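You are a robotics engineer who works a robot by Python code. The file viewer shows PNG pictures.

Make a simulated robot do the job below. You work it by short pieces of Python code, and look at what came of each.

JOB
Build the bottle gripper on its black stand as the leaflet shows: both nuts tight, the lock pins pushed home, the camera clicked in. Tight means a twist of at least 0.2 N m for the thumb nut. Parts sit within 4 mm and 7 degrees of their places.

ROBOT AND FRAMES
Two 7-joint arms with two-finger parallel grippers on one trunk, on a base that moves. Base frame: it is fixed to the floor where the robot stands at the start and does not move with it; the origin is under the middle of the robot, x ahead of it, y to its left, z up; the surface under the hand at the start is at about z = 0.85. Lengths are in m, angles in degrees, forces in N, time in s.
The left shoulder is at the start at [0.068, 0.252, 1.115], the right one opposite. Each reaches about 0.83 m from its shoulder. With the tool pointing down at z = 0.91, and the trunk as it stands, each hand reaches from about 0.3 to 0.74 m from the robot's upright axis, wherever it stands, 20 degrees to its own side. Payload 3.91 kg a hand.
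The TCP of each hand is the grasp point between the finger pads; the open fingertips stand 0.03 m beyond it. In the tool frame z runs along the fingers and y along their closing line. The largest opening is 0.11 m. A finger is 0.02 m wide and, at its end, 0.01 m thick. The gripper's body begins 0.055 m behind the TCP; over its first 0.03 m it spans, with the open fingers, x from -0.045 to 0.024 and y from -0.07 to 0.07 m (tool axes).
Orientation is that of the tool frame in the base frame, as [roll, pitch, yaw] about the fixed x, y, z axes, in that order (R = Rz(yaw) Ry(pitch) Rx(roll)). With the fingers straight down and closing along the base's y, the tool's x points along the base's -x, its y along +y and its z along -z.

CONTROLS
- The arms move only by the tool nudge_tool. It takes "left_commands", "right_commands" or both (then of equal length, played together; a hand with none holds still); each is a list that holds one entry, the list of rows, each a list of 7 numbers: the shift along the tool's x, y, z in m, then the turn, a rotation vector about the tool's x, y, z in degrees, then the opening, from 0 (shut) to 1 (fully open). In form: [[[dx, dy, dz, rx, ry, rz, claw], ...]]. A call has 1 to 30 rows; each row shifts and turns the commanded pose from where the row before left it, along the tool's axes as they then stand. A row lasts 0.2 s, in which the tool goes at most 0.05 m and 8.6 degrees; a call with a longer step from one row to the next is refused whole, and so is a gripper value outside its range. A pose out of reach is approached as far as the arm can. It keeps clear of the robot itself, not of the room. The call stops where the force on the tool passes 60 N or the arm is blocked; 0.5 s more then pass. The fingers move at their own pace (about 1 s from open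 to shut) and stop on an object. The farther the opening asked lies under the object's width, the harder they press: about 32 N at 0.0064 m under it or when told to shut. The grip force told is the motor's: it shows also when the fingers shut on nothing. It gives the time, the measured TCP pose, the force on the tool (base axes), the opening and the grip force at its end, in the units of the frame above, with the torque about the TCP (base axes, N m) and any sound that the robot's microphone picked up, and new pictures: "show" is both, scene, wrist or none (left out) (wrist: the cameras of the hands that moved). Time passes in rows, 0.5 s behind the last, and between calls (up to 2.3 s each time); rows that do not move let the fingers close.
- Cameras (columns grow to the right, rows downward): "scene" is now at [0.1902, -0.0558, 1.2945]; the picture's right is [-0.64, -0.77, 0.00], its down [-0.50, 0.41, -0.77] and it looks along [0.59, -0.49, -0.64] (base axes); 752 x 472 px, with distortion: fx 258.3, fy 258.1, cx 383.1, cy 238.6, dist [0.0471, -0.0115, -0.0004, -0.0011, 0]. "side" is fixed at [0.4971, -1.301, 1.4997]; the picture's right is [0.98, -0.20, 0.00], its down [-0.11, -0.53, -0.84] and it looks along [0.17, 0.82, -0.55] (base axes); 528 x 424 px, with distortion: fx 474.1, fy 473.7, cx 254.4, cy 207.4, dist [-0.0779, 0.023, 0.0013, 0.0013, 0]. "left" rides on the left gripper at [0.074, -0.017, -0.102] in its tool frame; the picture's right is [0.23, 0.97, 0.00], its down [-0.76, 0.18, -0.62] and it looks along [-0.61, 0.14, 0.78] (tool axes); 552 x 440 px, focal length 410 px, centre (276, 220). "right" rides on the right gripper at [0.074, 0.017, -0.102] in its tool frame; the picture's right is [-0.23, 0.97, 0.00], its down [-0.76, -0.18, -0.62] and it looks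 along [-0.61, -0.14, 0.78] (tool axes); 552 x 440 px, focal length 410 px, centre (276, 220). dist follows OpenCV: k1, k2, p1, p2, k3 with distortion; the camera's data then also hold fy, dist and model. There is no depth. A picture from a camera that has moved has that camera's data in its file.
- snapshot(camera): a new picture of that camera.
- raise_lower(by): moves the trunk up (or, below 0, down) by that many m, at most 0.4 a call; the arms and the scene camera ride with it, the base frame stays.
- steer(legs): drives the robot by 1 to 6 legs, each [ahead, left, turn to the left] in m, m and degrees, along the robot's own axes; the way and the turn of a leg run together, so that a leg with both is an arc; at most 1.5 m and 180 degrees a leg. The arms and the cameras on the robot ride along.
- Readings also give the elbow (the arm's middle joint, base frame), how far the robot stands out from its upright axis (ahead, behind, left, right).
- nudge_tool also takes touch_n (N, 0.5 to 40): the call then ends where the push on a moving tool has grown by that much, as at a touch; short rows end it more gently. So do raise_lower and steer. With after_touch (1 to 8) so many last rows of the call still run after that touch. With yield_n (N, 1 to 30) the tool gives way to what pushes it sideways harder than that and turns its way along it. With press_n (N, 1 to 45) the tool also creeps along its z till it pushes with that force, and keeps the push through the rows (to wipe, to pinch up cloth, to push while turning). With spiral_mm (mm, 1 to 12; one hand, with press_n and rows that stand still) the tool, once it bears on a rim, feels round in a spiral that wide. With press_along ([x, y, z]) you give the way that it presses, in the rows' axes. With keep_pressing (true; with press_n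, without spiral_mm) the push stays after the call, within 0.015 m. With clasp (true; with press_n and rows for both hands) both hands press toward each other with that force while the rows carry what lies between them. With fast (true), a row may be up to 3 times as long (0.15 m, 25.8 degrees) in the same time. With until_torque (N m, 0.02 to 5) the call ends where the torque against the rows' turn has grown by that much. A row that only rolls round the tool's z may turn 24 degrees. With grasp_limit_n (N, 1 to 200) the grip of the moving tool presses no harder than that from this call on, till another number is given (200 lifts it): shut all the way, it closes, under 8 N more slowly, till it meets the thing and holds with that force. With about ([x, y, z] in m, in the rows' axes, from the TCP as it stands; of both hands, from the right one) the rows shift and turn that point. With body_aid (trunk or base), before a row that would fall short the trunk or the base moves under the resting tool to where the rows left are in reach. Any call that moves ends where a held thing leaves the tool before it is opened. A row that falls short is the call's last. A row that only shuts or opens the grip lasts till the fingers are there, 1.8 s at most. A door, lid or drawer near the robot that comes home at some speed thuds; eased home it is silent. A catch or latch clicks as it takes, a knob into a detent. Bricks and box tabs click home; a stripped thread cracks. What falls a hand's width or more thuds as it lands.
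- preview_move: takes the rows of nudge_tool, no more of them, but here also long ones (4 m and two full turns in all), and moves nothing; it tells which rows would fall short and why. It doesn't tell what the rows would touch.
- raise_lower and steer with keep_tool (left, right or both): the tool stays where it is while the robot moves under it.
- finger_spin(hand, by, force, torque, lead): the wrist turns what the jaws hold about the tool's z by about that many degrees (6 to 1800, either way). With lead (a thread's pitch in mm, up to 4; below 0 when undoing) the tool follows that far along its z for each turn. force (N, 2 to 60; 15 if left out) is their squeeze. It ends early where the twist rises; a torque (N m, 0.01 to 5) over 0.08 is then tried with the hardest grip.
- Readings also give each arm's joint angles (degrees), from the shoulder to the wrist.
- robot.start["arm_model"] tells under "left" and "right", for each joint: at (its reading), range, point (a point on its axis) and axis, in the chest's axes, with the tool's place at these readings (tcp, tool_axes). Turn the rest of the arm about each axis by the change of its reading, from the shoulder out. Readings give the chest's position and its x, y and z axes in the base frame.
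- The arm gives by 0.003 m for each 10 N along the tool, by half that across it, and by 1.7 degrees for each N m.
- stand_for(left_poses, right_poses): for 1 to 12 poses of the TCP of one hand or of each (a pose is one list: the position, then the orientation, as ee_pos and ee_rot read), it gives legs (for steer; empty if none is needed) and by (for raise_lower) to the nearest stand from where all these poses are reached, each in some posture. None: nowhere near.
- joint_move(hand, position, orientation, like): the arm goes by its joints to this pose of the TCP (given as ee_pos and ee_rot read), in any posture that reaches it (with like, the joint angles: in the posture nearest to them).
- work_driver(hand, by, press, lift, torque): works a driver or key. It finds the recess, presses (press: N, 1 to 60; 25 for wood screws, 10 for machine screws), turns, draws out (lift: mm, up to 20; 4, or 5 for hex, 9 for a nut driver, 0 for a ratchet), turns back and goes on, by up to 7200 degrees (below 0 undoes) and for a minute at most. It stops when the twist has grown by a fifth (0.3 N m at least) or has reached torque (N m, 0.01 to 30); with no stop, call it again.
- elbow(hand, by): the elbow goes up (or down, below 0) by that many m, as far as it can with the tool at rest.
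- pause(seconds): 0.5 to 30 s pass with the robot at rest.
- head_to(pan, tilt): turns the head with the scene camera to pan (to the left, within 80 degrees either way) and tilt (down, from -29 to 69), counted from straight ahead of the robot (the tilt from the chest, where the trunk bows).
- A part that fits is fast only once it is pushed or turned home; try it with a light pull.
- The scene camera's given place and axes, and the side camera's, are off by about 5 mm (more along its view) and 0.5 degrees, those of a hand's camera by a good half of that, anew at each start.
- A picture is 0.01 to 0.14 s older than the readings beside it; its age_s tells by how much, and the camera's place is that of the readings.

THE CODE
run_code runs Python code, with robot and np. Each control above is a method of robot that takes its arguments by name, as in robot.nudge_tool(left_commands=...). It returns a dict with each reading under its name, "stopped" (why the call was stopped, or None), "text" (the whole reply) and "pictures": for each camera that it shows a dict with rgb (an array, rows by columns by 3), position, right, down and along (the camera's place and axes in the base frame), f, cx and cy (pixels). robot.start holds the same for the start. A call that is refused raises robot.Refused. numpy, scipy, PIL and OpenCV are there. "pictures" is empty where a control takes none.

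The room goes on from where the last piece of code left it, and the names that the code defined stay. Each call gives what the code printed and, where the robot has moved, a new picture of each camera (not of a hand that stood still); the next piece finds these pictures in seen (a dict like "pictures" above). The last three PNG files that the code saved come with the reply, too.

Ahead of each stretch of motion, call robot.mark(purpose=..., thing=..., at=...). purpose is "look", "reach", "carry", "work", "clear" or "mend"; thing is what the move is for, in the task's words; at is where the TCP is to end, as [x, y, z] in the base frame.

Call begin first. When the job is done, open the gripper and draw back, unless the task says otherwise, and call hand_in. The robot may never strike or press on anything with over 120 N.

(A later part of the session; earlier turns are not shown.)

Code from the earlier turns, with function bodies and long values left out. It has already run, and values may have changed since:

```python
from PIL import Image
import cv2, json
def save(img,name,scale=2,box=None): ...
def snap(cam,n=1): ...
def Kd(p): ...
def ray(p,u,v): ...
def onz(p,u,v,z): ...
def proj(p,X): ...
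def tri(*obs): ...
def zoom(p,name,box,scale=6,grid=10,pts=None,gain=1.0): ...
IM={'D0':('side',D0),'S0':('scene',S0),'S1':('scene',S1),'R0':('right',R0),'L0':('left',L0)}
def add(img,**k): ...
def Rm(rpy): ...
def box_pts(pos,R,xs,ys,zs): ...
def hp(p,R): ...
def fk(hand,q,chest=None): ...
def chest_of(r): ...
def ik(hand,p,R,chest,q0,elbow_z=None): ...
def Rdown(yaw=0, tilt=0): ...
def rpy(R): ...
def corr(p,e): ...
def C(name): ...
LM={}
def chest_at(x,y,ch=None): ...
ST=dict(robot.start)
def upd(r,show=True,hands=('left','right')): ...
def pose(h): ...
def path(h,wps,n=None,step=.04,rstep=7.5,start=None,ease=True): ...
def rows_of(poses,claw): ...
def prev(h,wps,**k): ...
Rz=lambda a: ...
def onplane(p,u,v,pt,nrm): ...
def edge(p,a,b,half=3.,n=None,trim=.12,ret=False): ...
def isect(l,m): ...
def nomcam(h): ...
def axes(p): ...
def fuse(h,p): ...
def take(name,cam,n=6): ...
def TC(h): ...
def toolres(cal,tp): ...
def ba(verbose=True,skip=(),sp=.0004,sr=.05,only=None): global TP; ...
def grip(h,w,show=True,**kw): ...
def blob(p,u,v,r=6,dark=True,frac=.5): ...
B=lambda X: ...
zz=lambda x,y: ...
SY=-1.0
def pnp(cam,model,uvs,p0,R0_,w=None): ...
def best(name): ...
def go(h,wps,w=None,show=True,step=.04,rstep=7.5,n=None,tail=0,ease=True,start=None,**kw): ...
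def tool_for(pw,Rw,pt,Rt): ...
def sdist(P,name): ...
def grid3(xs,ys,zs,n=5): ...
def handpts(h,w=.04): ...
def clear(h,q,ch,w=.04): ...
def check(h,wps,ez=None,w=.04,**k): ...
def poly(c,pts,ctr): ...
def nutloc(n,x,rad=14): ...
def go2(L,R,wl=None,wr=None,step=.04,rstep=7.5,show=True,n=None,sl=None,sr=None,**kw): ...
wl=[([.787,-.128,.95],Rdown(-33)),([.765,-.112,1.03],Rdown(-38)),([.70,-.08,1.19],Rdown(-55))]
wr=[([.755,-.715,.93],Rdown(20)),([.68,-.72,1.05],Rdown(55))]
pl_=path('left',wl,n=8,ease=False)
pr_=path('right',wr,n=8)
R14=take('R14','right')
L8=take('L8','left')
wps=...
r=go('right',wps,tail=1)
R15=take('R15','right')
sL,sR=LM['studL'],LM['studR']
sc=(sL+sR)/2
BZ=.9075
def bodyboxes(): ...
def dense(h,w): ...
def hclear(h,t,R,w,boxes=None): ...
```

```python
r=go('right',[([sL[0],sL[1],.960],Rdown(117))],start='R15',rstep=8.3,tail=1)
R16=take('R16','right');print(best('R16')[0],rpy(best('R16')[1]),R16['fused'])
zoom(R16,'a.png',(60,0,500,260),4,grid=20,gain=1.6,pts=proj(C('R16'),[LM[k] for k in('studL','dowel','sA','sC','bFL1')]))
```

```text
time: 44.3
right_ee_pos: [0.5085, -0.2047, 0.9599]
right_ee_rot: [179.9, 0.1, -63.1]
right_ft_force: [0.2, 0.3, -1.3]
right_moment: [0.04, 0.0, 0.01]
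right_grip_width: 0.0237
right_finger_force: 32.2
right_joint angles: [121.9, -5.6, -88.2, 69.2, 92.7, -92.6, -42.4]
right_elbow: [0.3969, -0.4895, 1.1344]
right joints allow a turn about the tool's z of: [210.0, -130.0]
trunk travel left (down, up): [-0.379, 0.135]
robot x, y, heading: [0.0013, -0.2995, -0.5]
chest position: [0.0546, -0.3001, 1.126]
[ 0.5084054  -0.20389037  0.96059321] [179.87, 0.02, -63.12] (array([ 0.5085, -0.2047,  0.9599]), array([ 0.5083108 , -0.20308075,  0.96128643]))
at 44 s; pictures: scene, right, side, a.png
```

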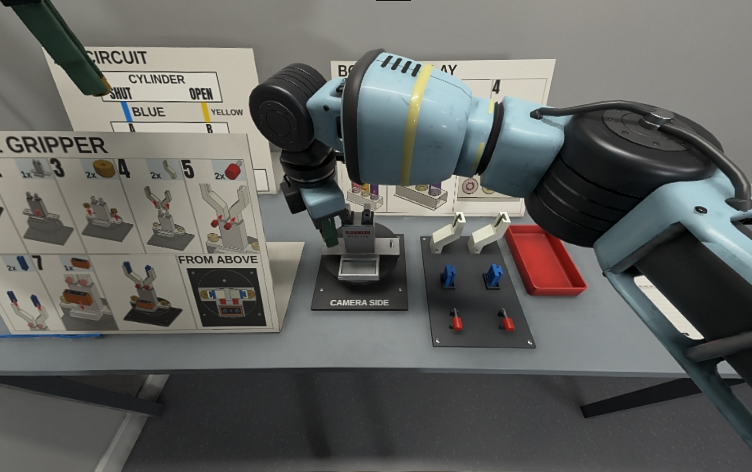

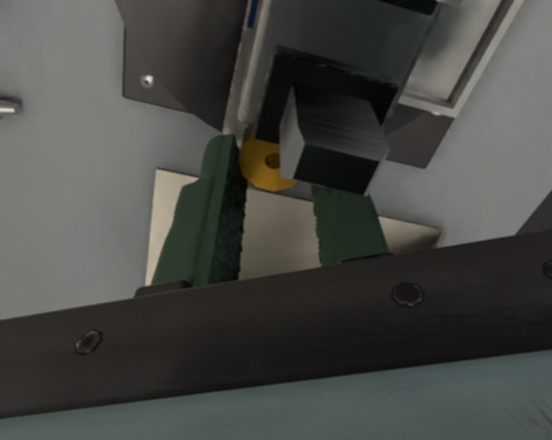

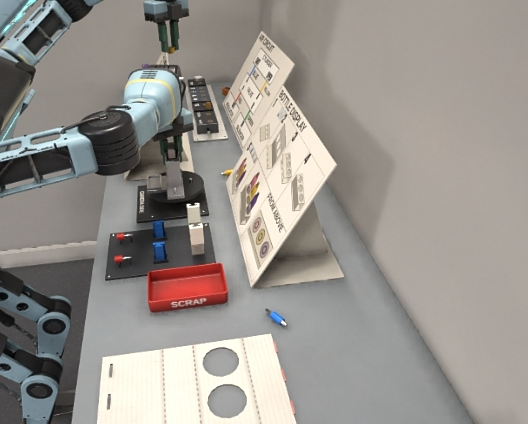

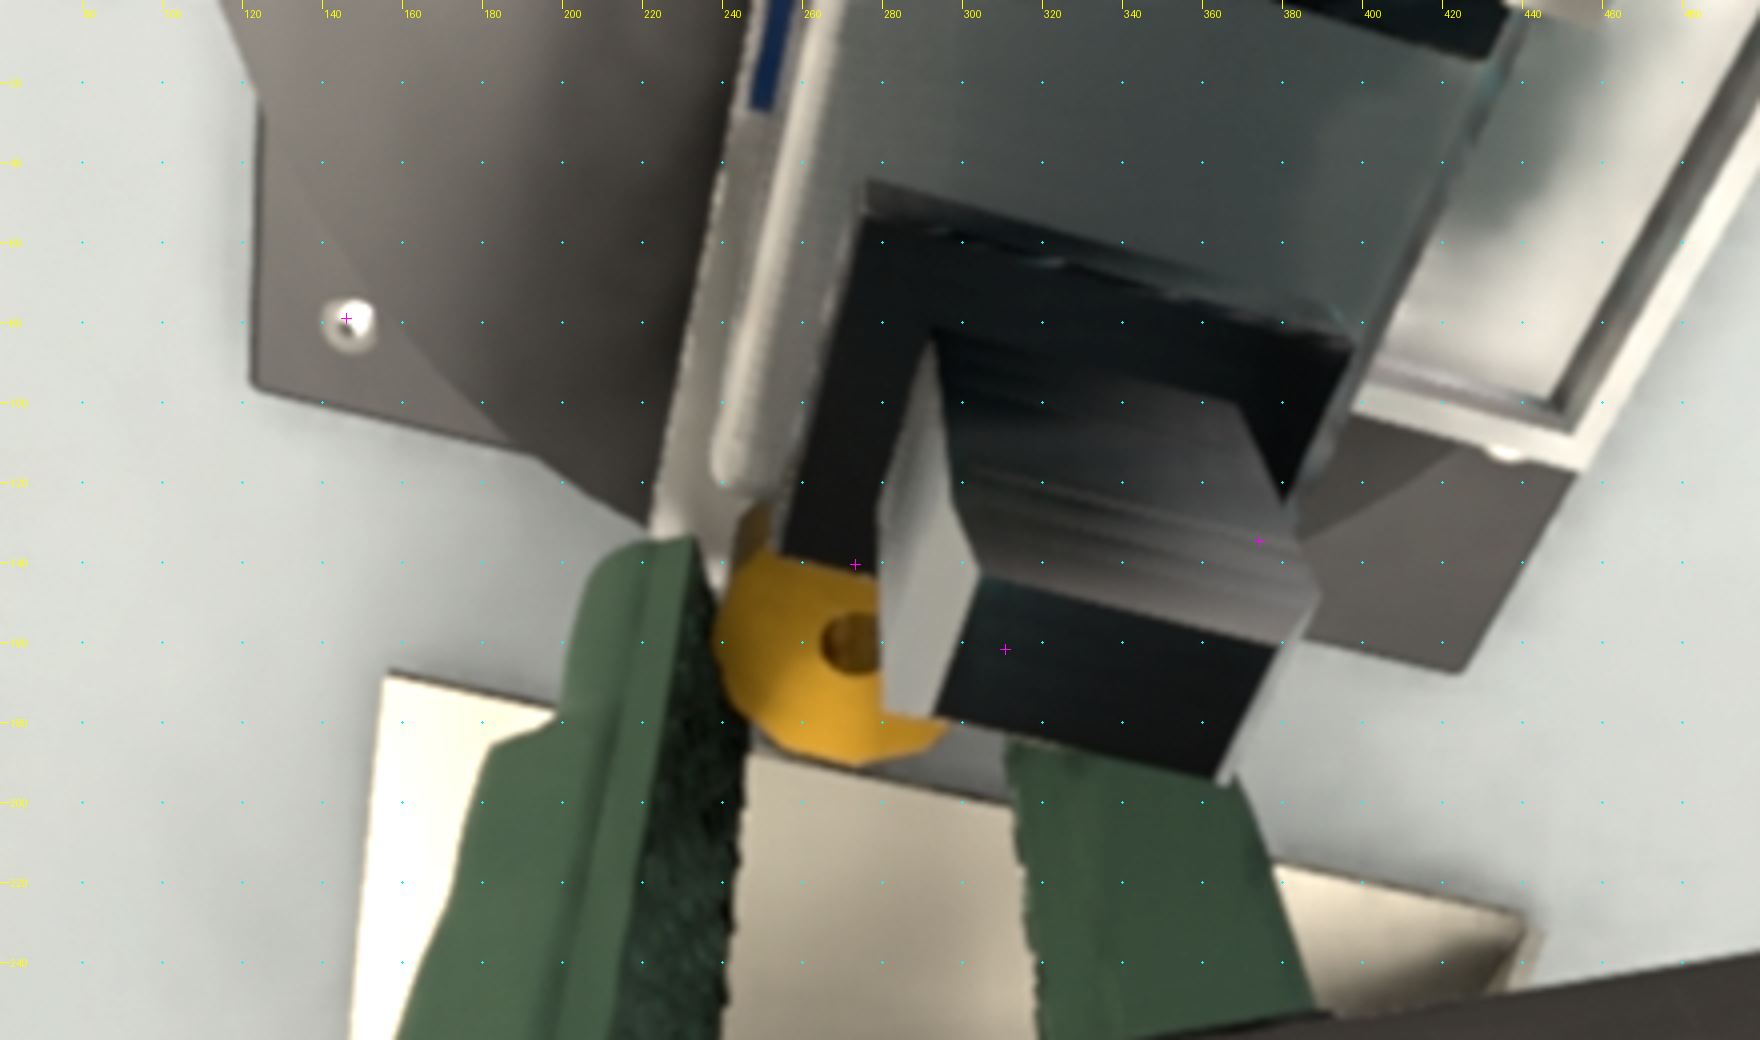

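```python
add('R16',sC=(146.9,81.1)); ba(False); sL,sR=LM['studL'],LM['studR']
print(best('R16')[0],sL,[onz(C('R16'),*uv,BZ+.0768).round(4) for uv in[(274.5,52.8),(397.8,85.8),(254,138)]])
s0=best('R16');R=Rdown(117)
poses=[s0]+[(np.array([sL[0],sL[1]+.0002,z]),R) for z in(.960,.9595,.958,.956,.954,.952,.950,.947,.944,.942)]
r=upd(robot.nudge_tool(right_commands=[rows_of(poses,0.)],touch_n=5),hands=('right',))
R17=take('R17','right');print(best('R17')[0],rpy(best('R17')[1]))
zoom(R17,'a.png',(200,90,360,220),7,grid=20,gain=1.6)
```

```text
[ 0.5084948  -0.20418207  0.96047115] [ 0.50832713 -0.20314078  0.9234919 ] [array([ 0.5203, -0.2529,  0.9843]), array([ 0.4951, -0.2525,  0.9843]), array([ 0.5204, -0.2347,  0.9843])]
time: 46.9
right_ee_pos: [0.5074, -0.2037, 0.9465]
right_ee_rot: [-179.8, 0.1, -62.6]
right_ft_force: [1.0, 0.1, -0.3]
right_moment: [0.01, -0.01, 0.0]
right_grip_width: 0.0237
right_finger_force: 32.4
right_joint angles: [121.5, -5.7, -89.8, 69.5, 92.6, -90.7, -42.5]
right_elbow: [0.3967, -0.4926, 1.1319]
right joints allow a turn about the tool's z of: [210.0, -130.0]
trunk travel left (down, up): [-0.379, 0.135]
robot x, y, heading: [0.0013, -0.2995, -0.5]
chest position: [0.0538, -0.3008, 1.1239]
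stopped in row 10 (right hand): the force on the tool changed by as much as was asked; the commanded pose now lies on the row's line, as far along as the tool got
[ 0.50781396 -0.20328895  0.94662426] [-179.82, 0.07, -62.71]
at 47 s; pictures: scene, right, side, a.png
```

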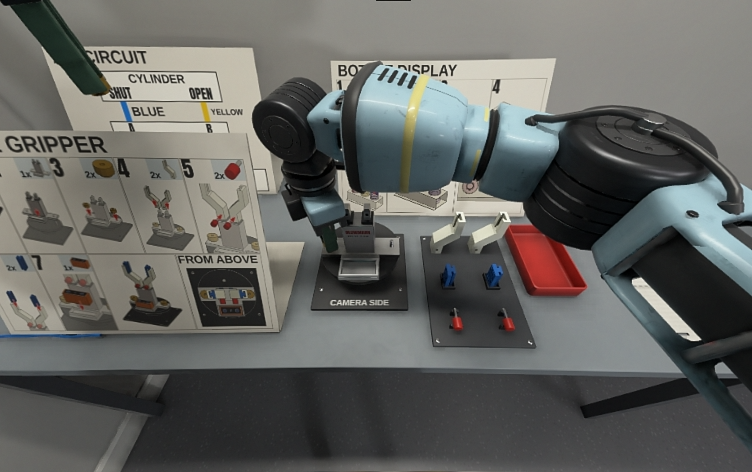

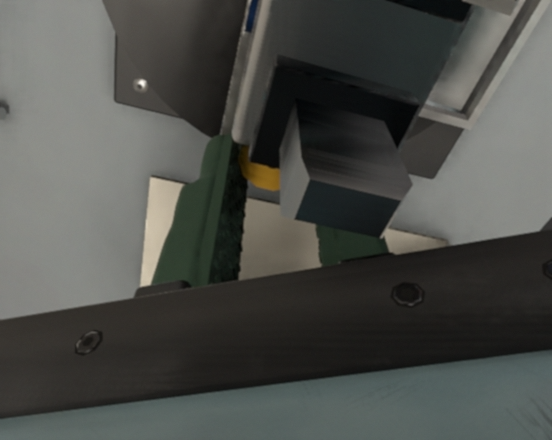

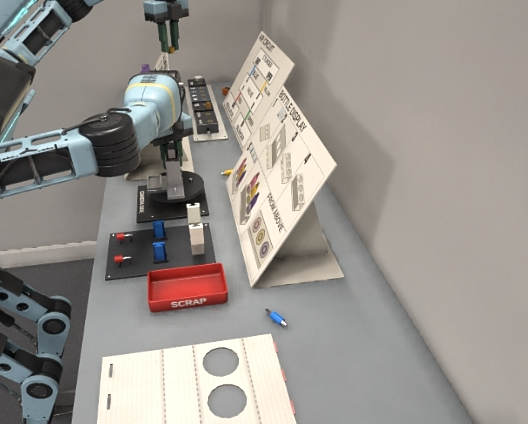

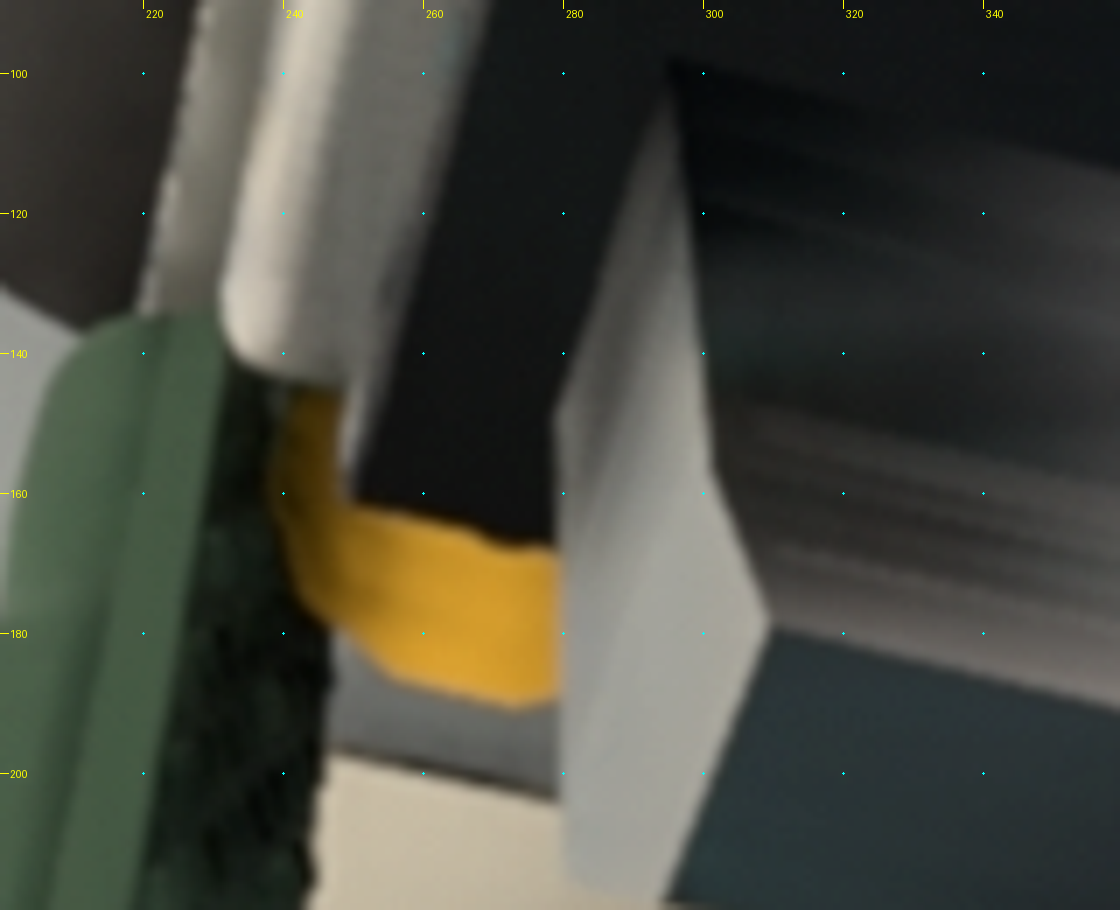

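```python
robot.mark(purpose="work",thing="thumb nut",at=[float(sL[0]),float(sL[1]),.942])
rows=[[0,0,0,0,0,0,0]]+[[0,0,0,0,0,8,0]]*7
r=upd(robot.nudge_tool(right_commands=[rows],press_n=3,until_torque=.2),hands=('right',))
R18=take('R18','right');print(best('R18')[0],rpy(best('R18')[1]))
zoom(R18,'a.png',(160,40,420,220),6,grid=20,gain=1.6,pts=proj(C('R18'),[LM[k] for k in('studL','sA','sC','bFL1','tgL1')]))
```

```text
time: 49.0
right_ee_pos: [0.5074, -0.2029, 0.9471]
right_ee_rot: [-179.8, 0.3, -118.8]
right_ft_force: [3.5, 2.9, 2.6]
right_moment: [0.01, -0.21, -0.01]
right_grip_width: 0.0237
right_finger_force: 31.4
right_joint angles: [120.3, -5.6, -88.2, 69.6, 90.8, -91.8, 13.7]
right_elbow: [0.3974, -0.4907, 1.1238]
right joints allow a turn about the tool's z of: [160.0, -180.0]
trunk travel left (down, up): [-0.379, 0.135]
robot x, y, heading: [0.0014, -0.2995, -0.5]
chest position: [0.0541, -0.3006, 1.1239]
[ 0.50768719 -0.20267498  0.94717757] [-179.89, 0.25, -118.82]
at 49 s; pictures: scene, right, side, a.png
```

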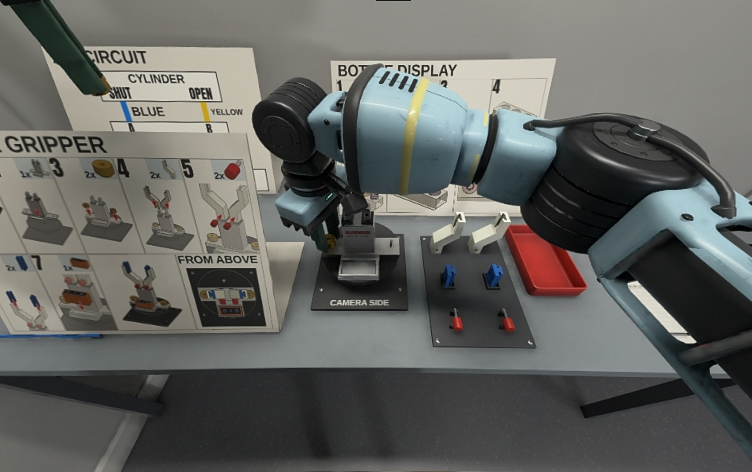

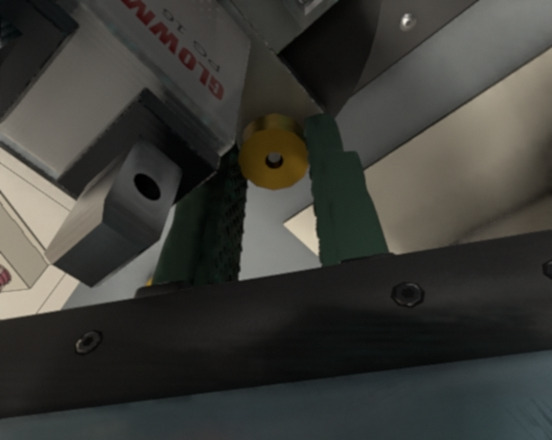

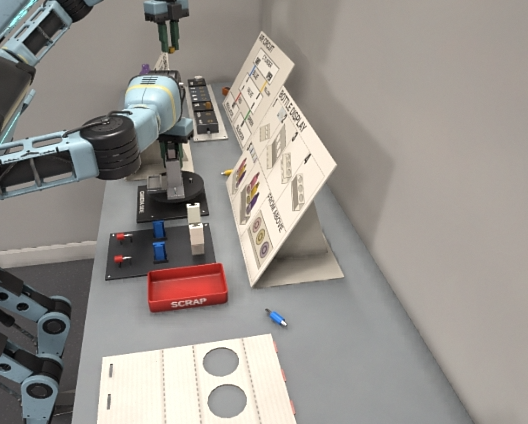

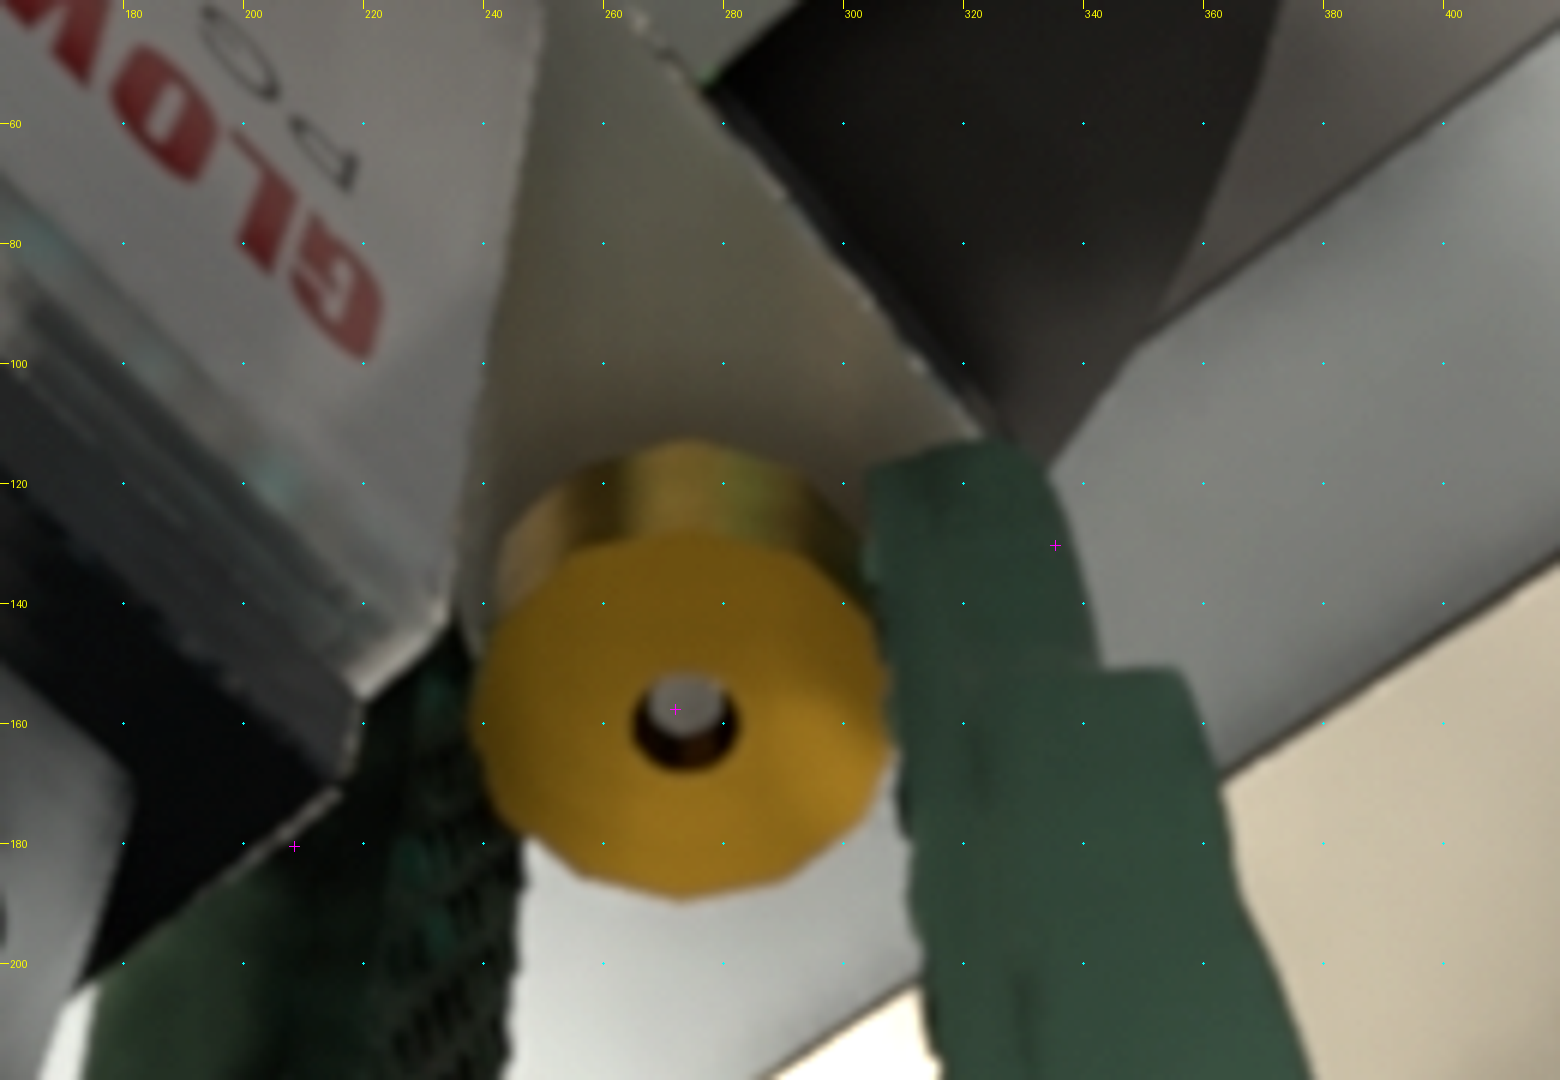

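```python
WO=.033/.11
def back_rows(a=60,d=(0,0,-.001)):
    return [[0,0,0,0,0,0,WO],[*map(float,d),0,0,-8,WO],[0,0,0,0,0,-24,WO],[0,0,0,0,0,-24,WO],[0,0,0,0,0,-(a-56),WO],[0,0,0,0,0,0,0]]
fwd=[[0,0,.001,0,0,8,0],[0,0,0,0,0,24,0],[0,0,0,0,0,24,0],[0,0,0,0,0,4,0]]
R=best('R18')[1]
d0=R.T@np.array([.0005,.0003,-.003])
rows=back_rows(58,d0)+fwd+back_rows()+fwd+back_rows()+fwd
r=upd(robot.nudge_tool(right_commands=[rows]),hands=('right',))
R19=take('R19','right');print(best('R19')[0],rpy(best('R19')[1]))
zoom(R19,'a.png',(160,40,420,220),6,grid=20,gain=1.6,pts=proj(C('R19'),[LM[k] for k in('studL','sA','sC','bFL1','tgL1')]))
```

```text
time: 58.1
right_ee_pos: [0.5079, -0.2041, 0.9431]
right_ee_rot: [-179.9, 0.2, -120.8]
right_ft_force: [-0.6, -2.2, 3.2]
right_moment: [-0.1, 0.03, 0.02]
right_grip_width: 0.0235
right_finger_force: 32.3
right_joint angles: [119.3, -5.8, -87.6, 69.4, 89.7, -92.3, 15.6]
right_elbow: [0.3986, -0.4939, 1.1177]
right joints allow a turn about the tool's z of: [150.0, -180.0]
trunk travel left (down, up): [-0.379, 0.135]
robot x, y, heading: [0.0013, -0.2996, -0.5]
chest position: [0.0538, -0.3006, 1.1247]
[ 0.50826695 -0.20368032  0.94332569] [-179.97, 0.11, -120.87]
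at 58 s; pictures: scene, right, side, a.png
```

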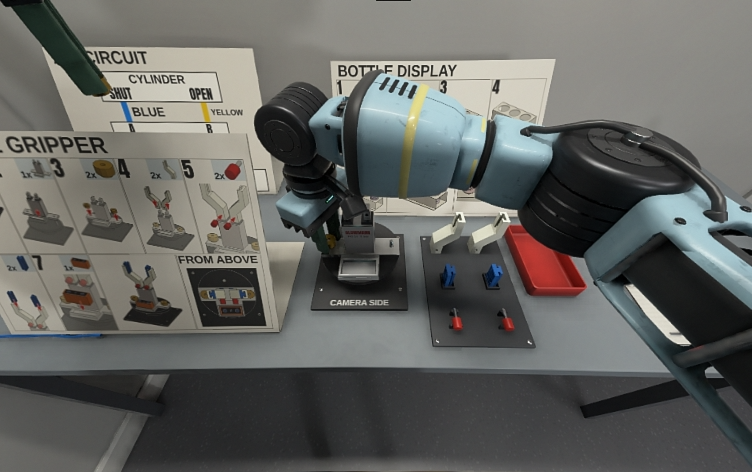

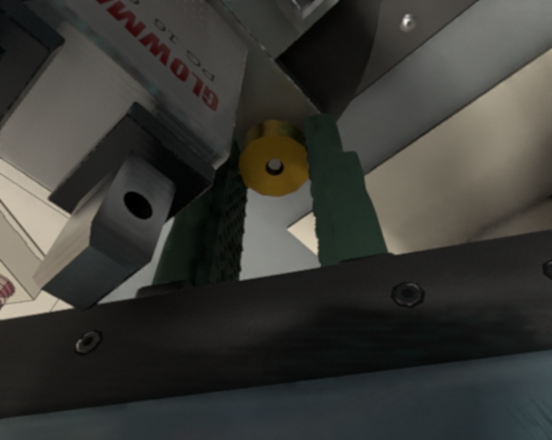

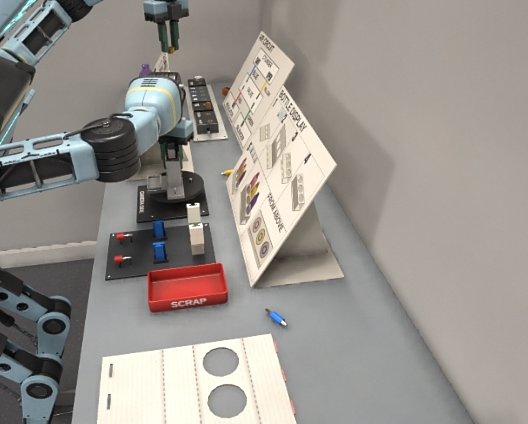

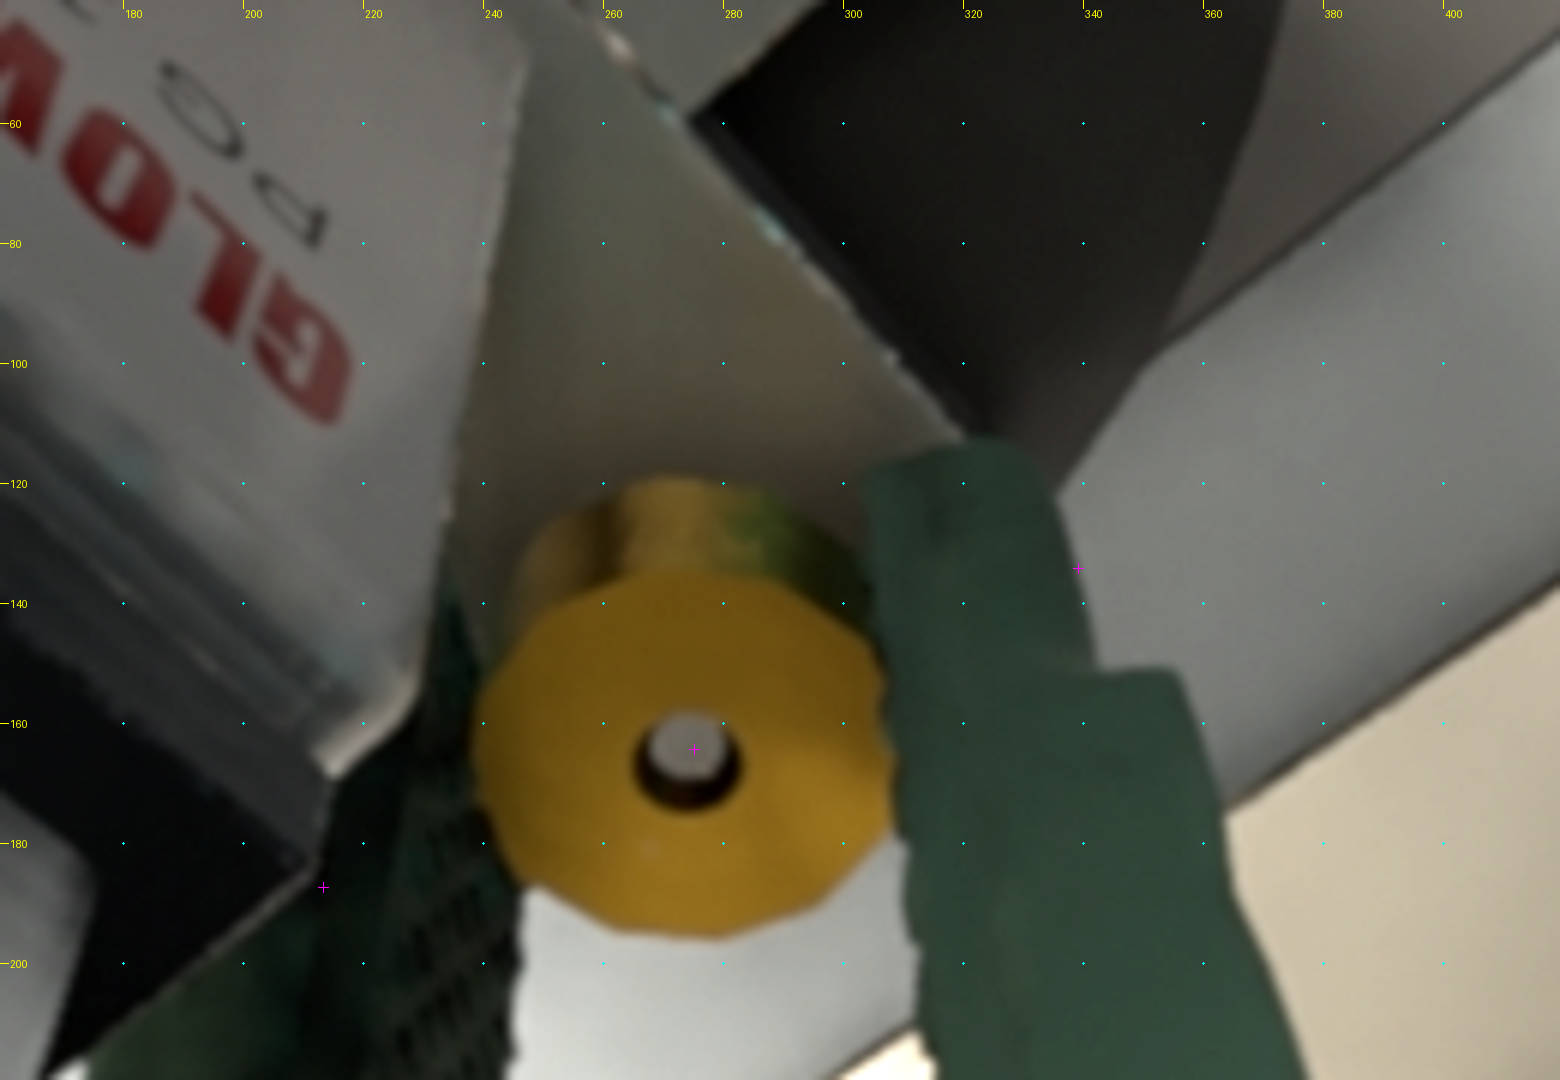

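```python
def nutmeas(name,stud):
    h,p=IM[name];img=p['rgb'].astype(float)
    # brass top face: hole = non-brass island; use far rim of the nut and far edge of the stud tip along the centre column
    t,R=best(name);u,v=proj(C(name),stud)[0];col=img[:,int(round(u))-2:int(round(u))+3].mean(1)
    return t.round(4),round(u,1),round(v,1)
def crops(names,fn,box=(230,110,320,210),scale=6,gain=1.7):
    ims=[cv2.resize(np.clip(IM[n][1]['rgb'][box[1]:box[3],box[0]:box[2]]*gain,0,255).astype(np.uint8),None,fx=scale,fy=scale,interpolation=cv2.INTER_CUBIC) for n in names]
    Image.fromarray(np.hstack(ims)).save(fn)
def brief(h): print(ST['time'],ST[h+'_ee_pos'],ST[h+'_ee_rot'],'F',ST[h+'_ft_force'],'M',ST[h+'_moment'],ST[h+'_grip_width'],ST[h+'_finger_force'],ST['stopped'],[l for l in ST['text'].split('\n') if any(k in l.lower() for k in('sound','hear','click','crack','thud','micro'))])
names=['R19']
for k in range(2):
    rows=back_rows(60,(0,0,-.0005))+fwd+back_rows()+fwd+back_rows()+fwd
    r=upd(robot.nudge_tool(right_commands=[rows]),False);brief('right')
    n='Rn%d'%k;take(n,'right');names.append(n)
    if r['stopped'] or abs(ST['right_moment'][2])>.08: break
crops(names,'a.png',scale=7)
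```

```text
67.3 [0.5078, -0.2035, 0.9427] [-179.7, 0.2, -121.1] F [2.9, 0.5, 2.0] M [-0.01, 0.03, 0.04] 0.0237 32.3 None []
76.1 [0.5079, -0.2032, 0.9413] [-179.8, 0.1, -121.2] F [0.4, -0.5, 2.4] M [0.0, 0.03, -0.01] 0.0235 32.1 None []
at 76 s; pictures: scene, side, a.png
```

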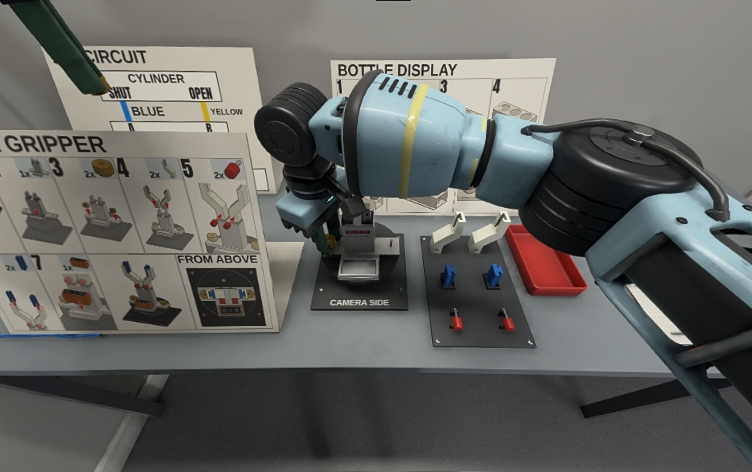

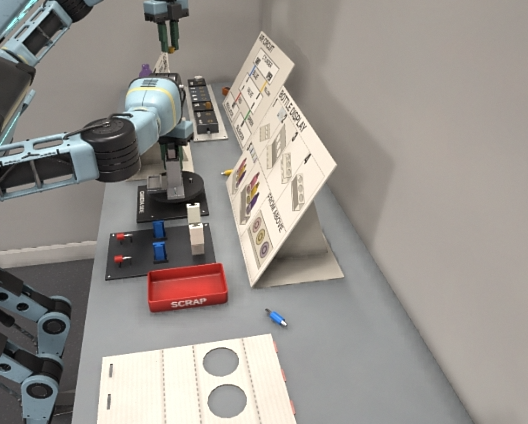

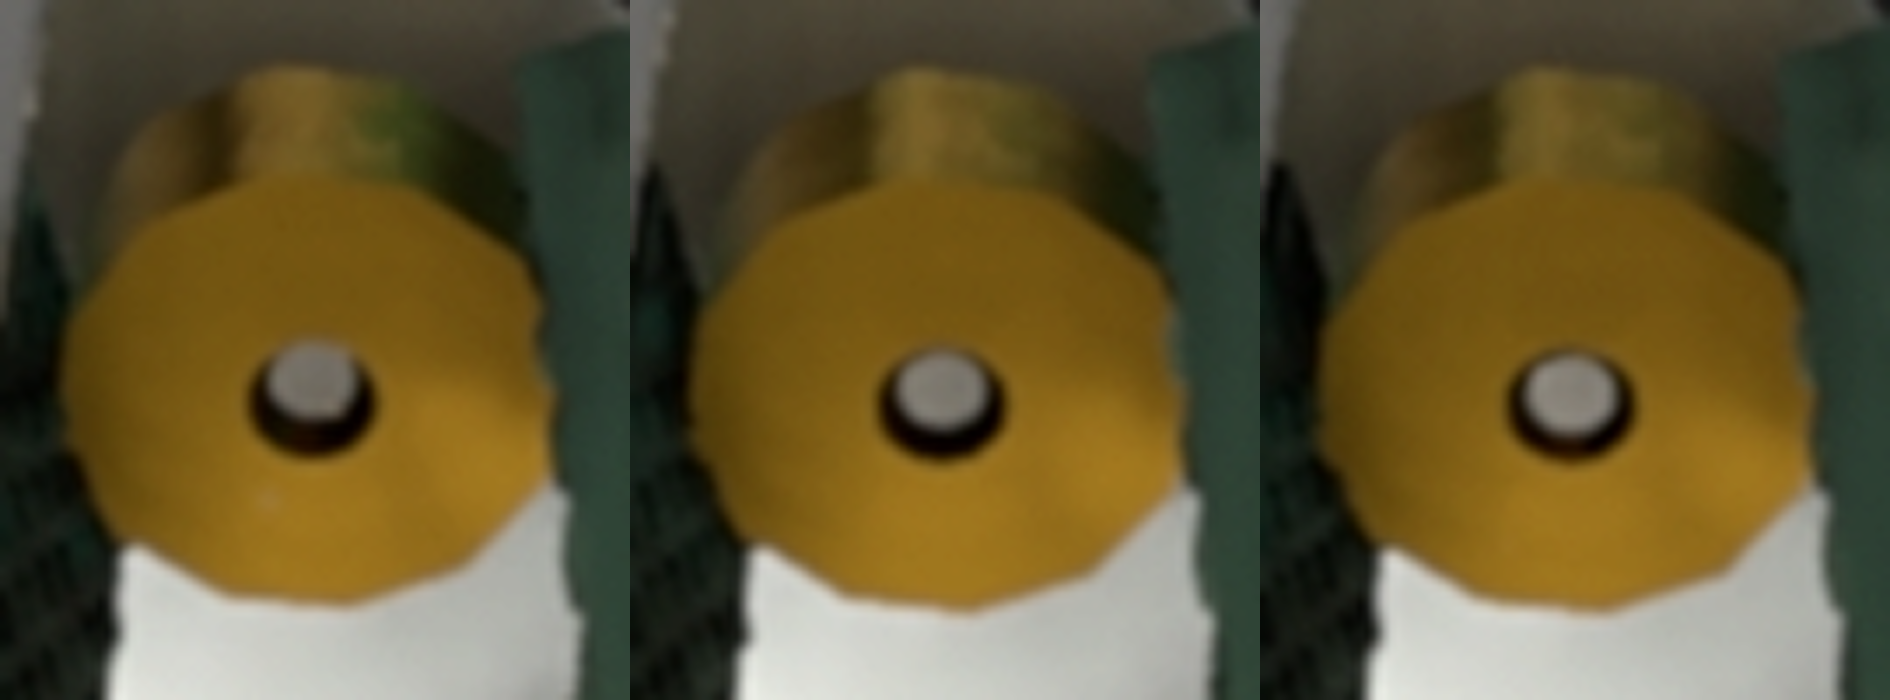

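```python
X=tri((C('R8'),409.6,83.9),(C('R15'),274.3,81.8))[0];Y=tri((C('R8'),421.5,99.0),(C('R15'),274.8,96.5))[0];print('hole',X,'stud',Y)
def below(c,top,uv):
    o,w=ray(c,*uv);k=((top-o)[:2]@w[:2])/(w[:2]@w[:2]);return o+k*w
top=onz(TC('right'),274.5,127.5,.0214);print('nut h',below(TC('right'),top,(274.5,113.0))-top)
top=onz(TC('left'),274.8,142.2,.0215);print('nut h',below(TC('left'),top,(275.7,127.3))-top)
names=['Rn1']
for k in range(2,4):
    rows=back_rows()+fwd+back_rows()+fwd+back_rows()+fwd
    r=upd(robot.nudge_tool(right_commands=[rows],until_torque=.15),False);brief('right')
    n='Rn%d'%k;take(n,'right');names.append(n)
    if r['stopped'] or abs(ST['right_moment'][2])>.08: break
crops(names,'a.png',scale=7)
```

```text
hole [ 0.5079 -0.2039  0.9086] stud [ 0.5081 -0.2032  0.9239]
nut h [ 1.45006327e-07 -6.14027201e-07  1.13148767e-02]
nut h [5.60010760e-05 2.44185819e-04 1.13363385e-02]
84.9 [0.5078, -0.2035, 0.9414] [180.0, 0.1, -121.3] F [0.1, -0.4, 2.8] M [-0.01, -0.02, 0.01] 0.0235 32.2 None []
93.6 [0.5082, -0.203, 0.9409] [180.0, 0.1, -120.9] F [3.2, 0.0, 0.3] M [0.0, -0.03, 0.01] 0.0238 31.7 None []
at 94 s; pictures: scene, side, a.png
```

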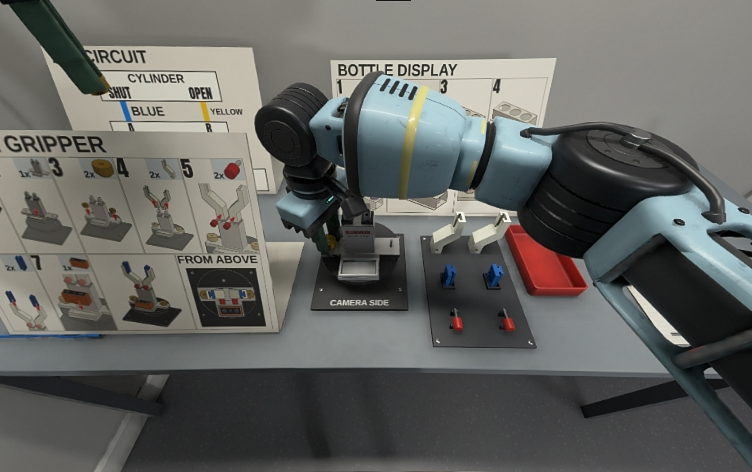

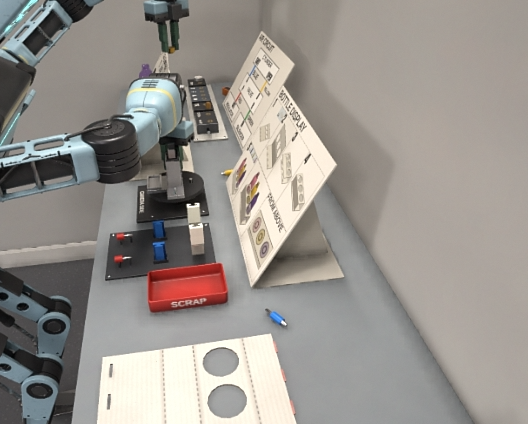

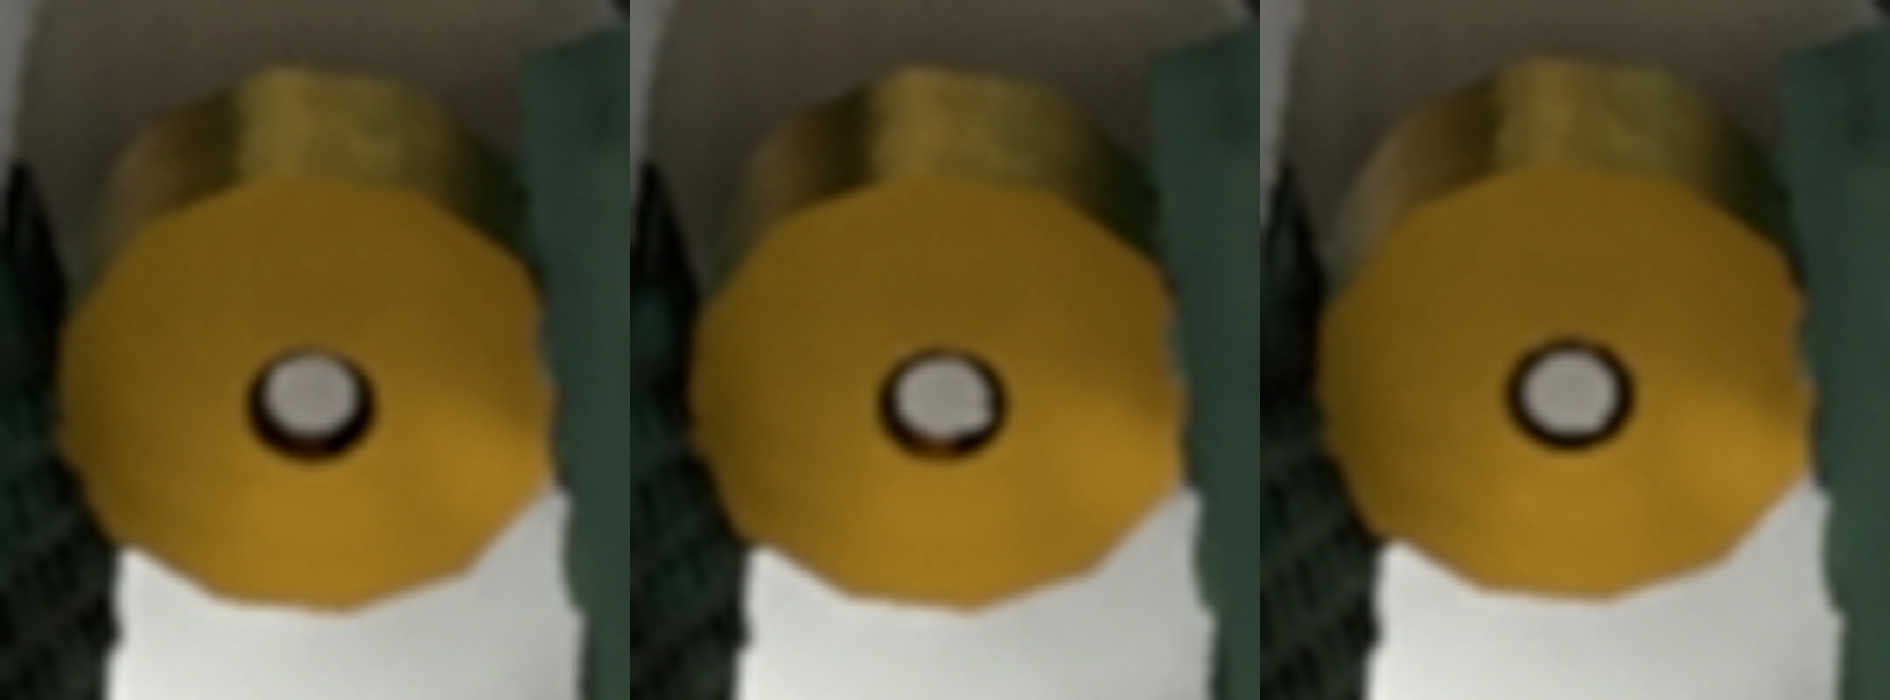

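```python
names=[]
for k in range(4,8):
    rows=back_rows()+fwd+back_rows()+fwd+back_rows()+fwd
    r=upd(robot.nudge_tool(right_commands=[rows],until_torque=.15),False);brief('right')
    n='Rn%d'%k;take(n,'right');names.append(n)
    if r['stopped'] or abs(ST['right_moment'][2])>.08: break
crops(names,'a.png',scale=5)
```

```text
102.5 [0.5078, -0.2034, 0.9414] [-180.0, 0.4, -121.1] F [0.4, -0.6, 2.7] M [0.03, -0.01, 0.0] 0.0238 31.7 None []
111.5 [0.5079, -0.2033, 0.9417] [-180.0, 0.1, -121.2] F [0.3, -1.3, 2.6] M [-0.03, 0.0, 0.02] 0.0231 31.7 None []
120.3 [0.5079, -0.203, 0.9414] [180.0, 0.1, -104.2] F [0.0, 0.6, 0.4] M [-0.01, -0.01, -0.24] 0.0224 31.9 stopped in row 30 (right hand): the torque grew by the amount asked; the commanded pose is now the measured one []
at 120 s; pictures: scene, right, side, a.png
```

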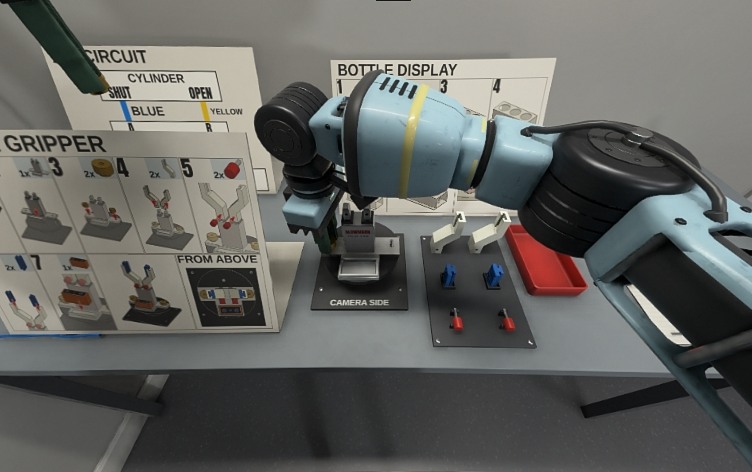

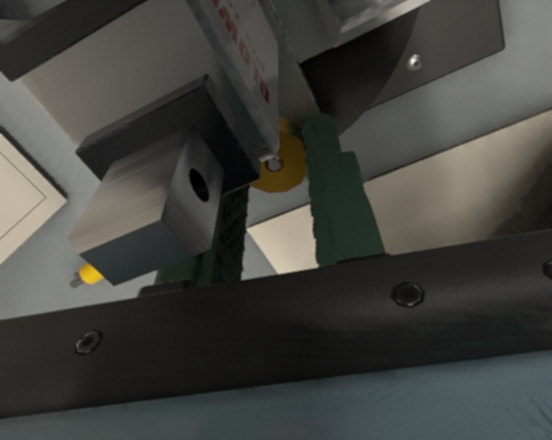

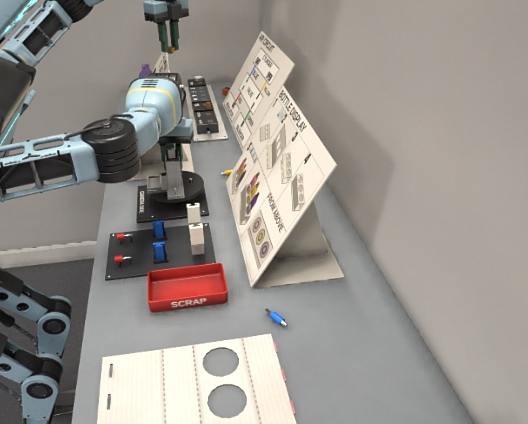

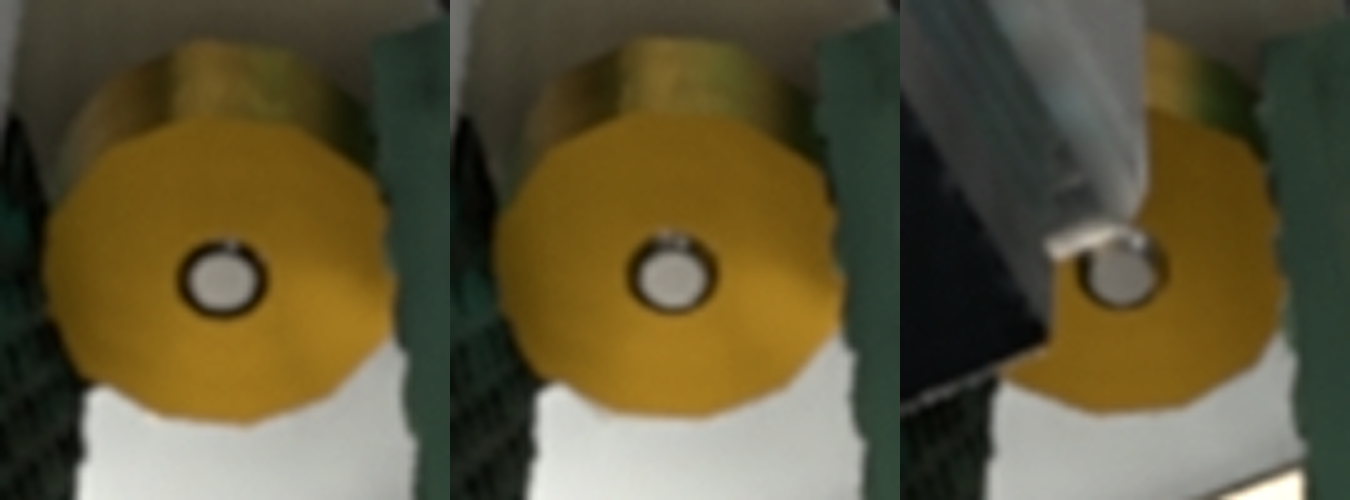

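```python
r=upd(robot.nudge_tool(right_commands=[[[0,0,0,0,0,1,0]]*3+[[0,0,0,0,0,0,0]]*2]),hands=('right',))
take('Rt0','right');crops(['Rn6','Rt0'],'a.png',scale=7)
```

```text
time: 121.4
right_ee_pos: [0.5079, -0.203, 0.9414]
right_ee_rot: [180.0, 0.1, -106.1]
right_ft_force: [0.4, -0.6, 0.1]
right_mean force: [0.25, -0.22, 0.3]
right_moment: [-0.05, -0.09, 0.31]
right_grip_width: 0.0224
right_finger_force: 31.7
right_joint angles: [119.3, -5.8, -87.5, 69.4, 89.6, -92.4, 0.8]
right_elbow: [0.3988, -0.4908, 1.118]
right joints allow a turn about the tool's z of: [170.0, -170.0]
trunk travel left (down, up): [-0.379, 0.135]
robot x, y, heading: [0.0013, -0.2995, -0.5]
chest position: [0.0544, -0.2998, 1.1226]
at 121 s; pictures: scene, side, a.png
```

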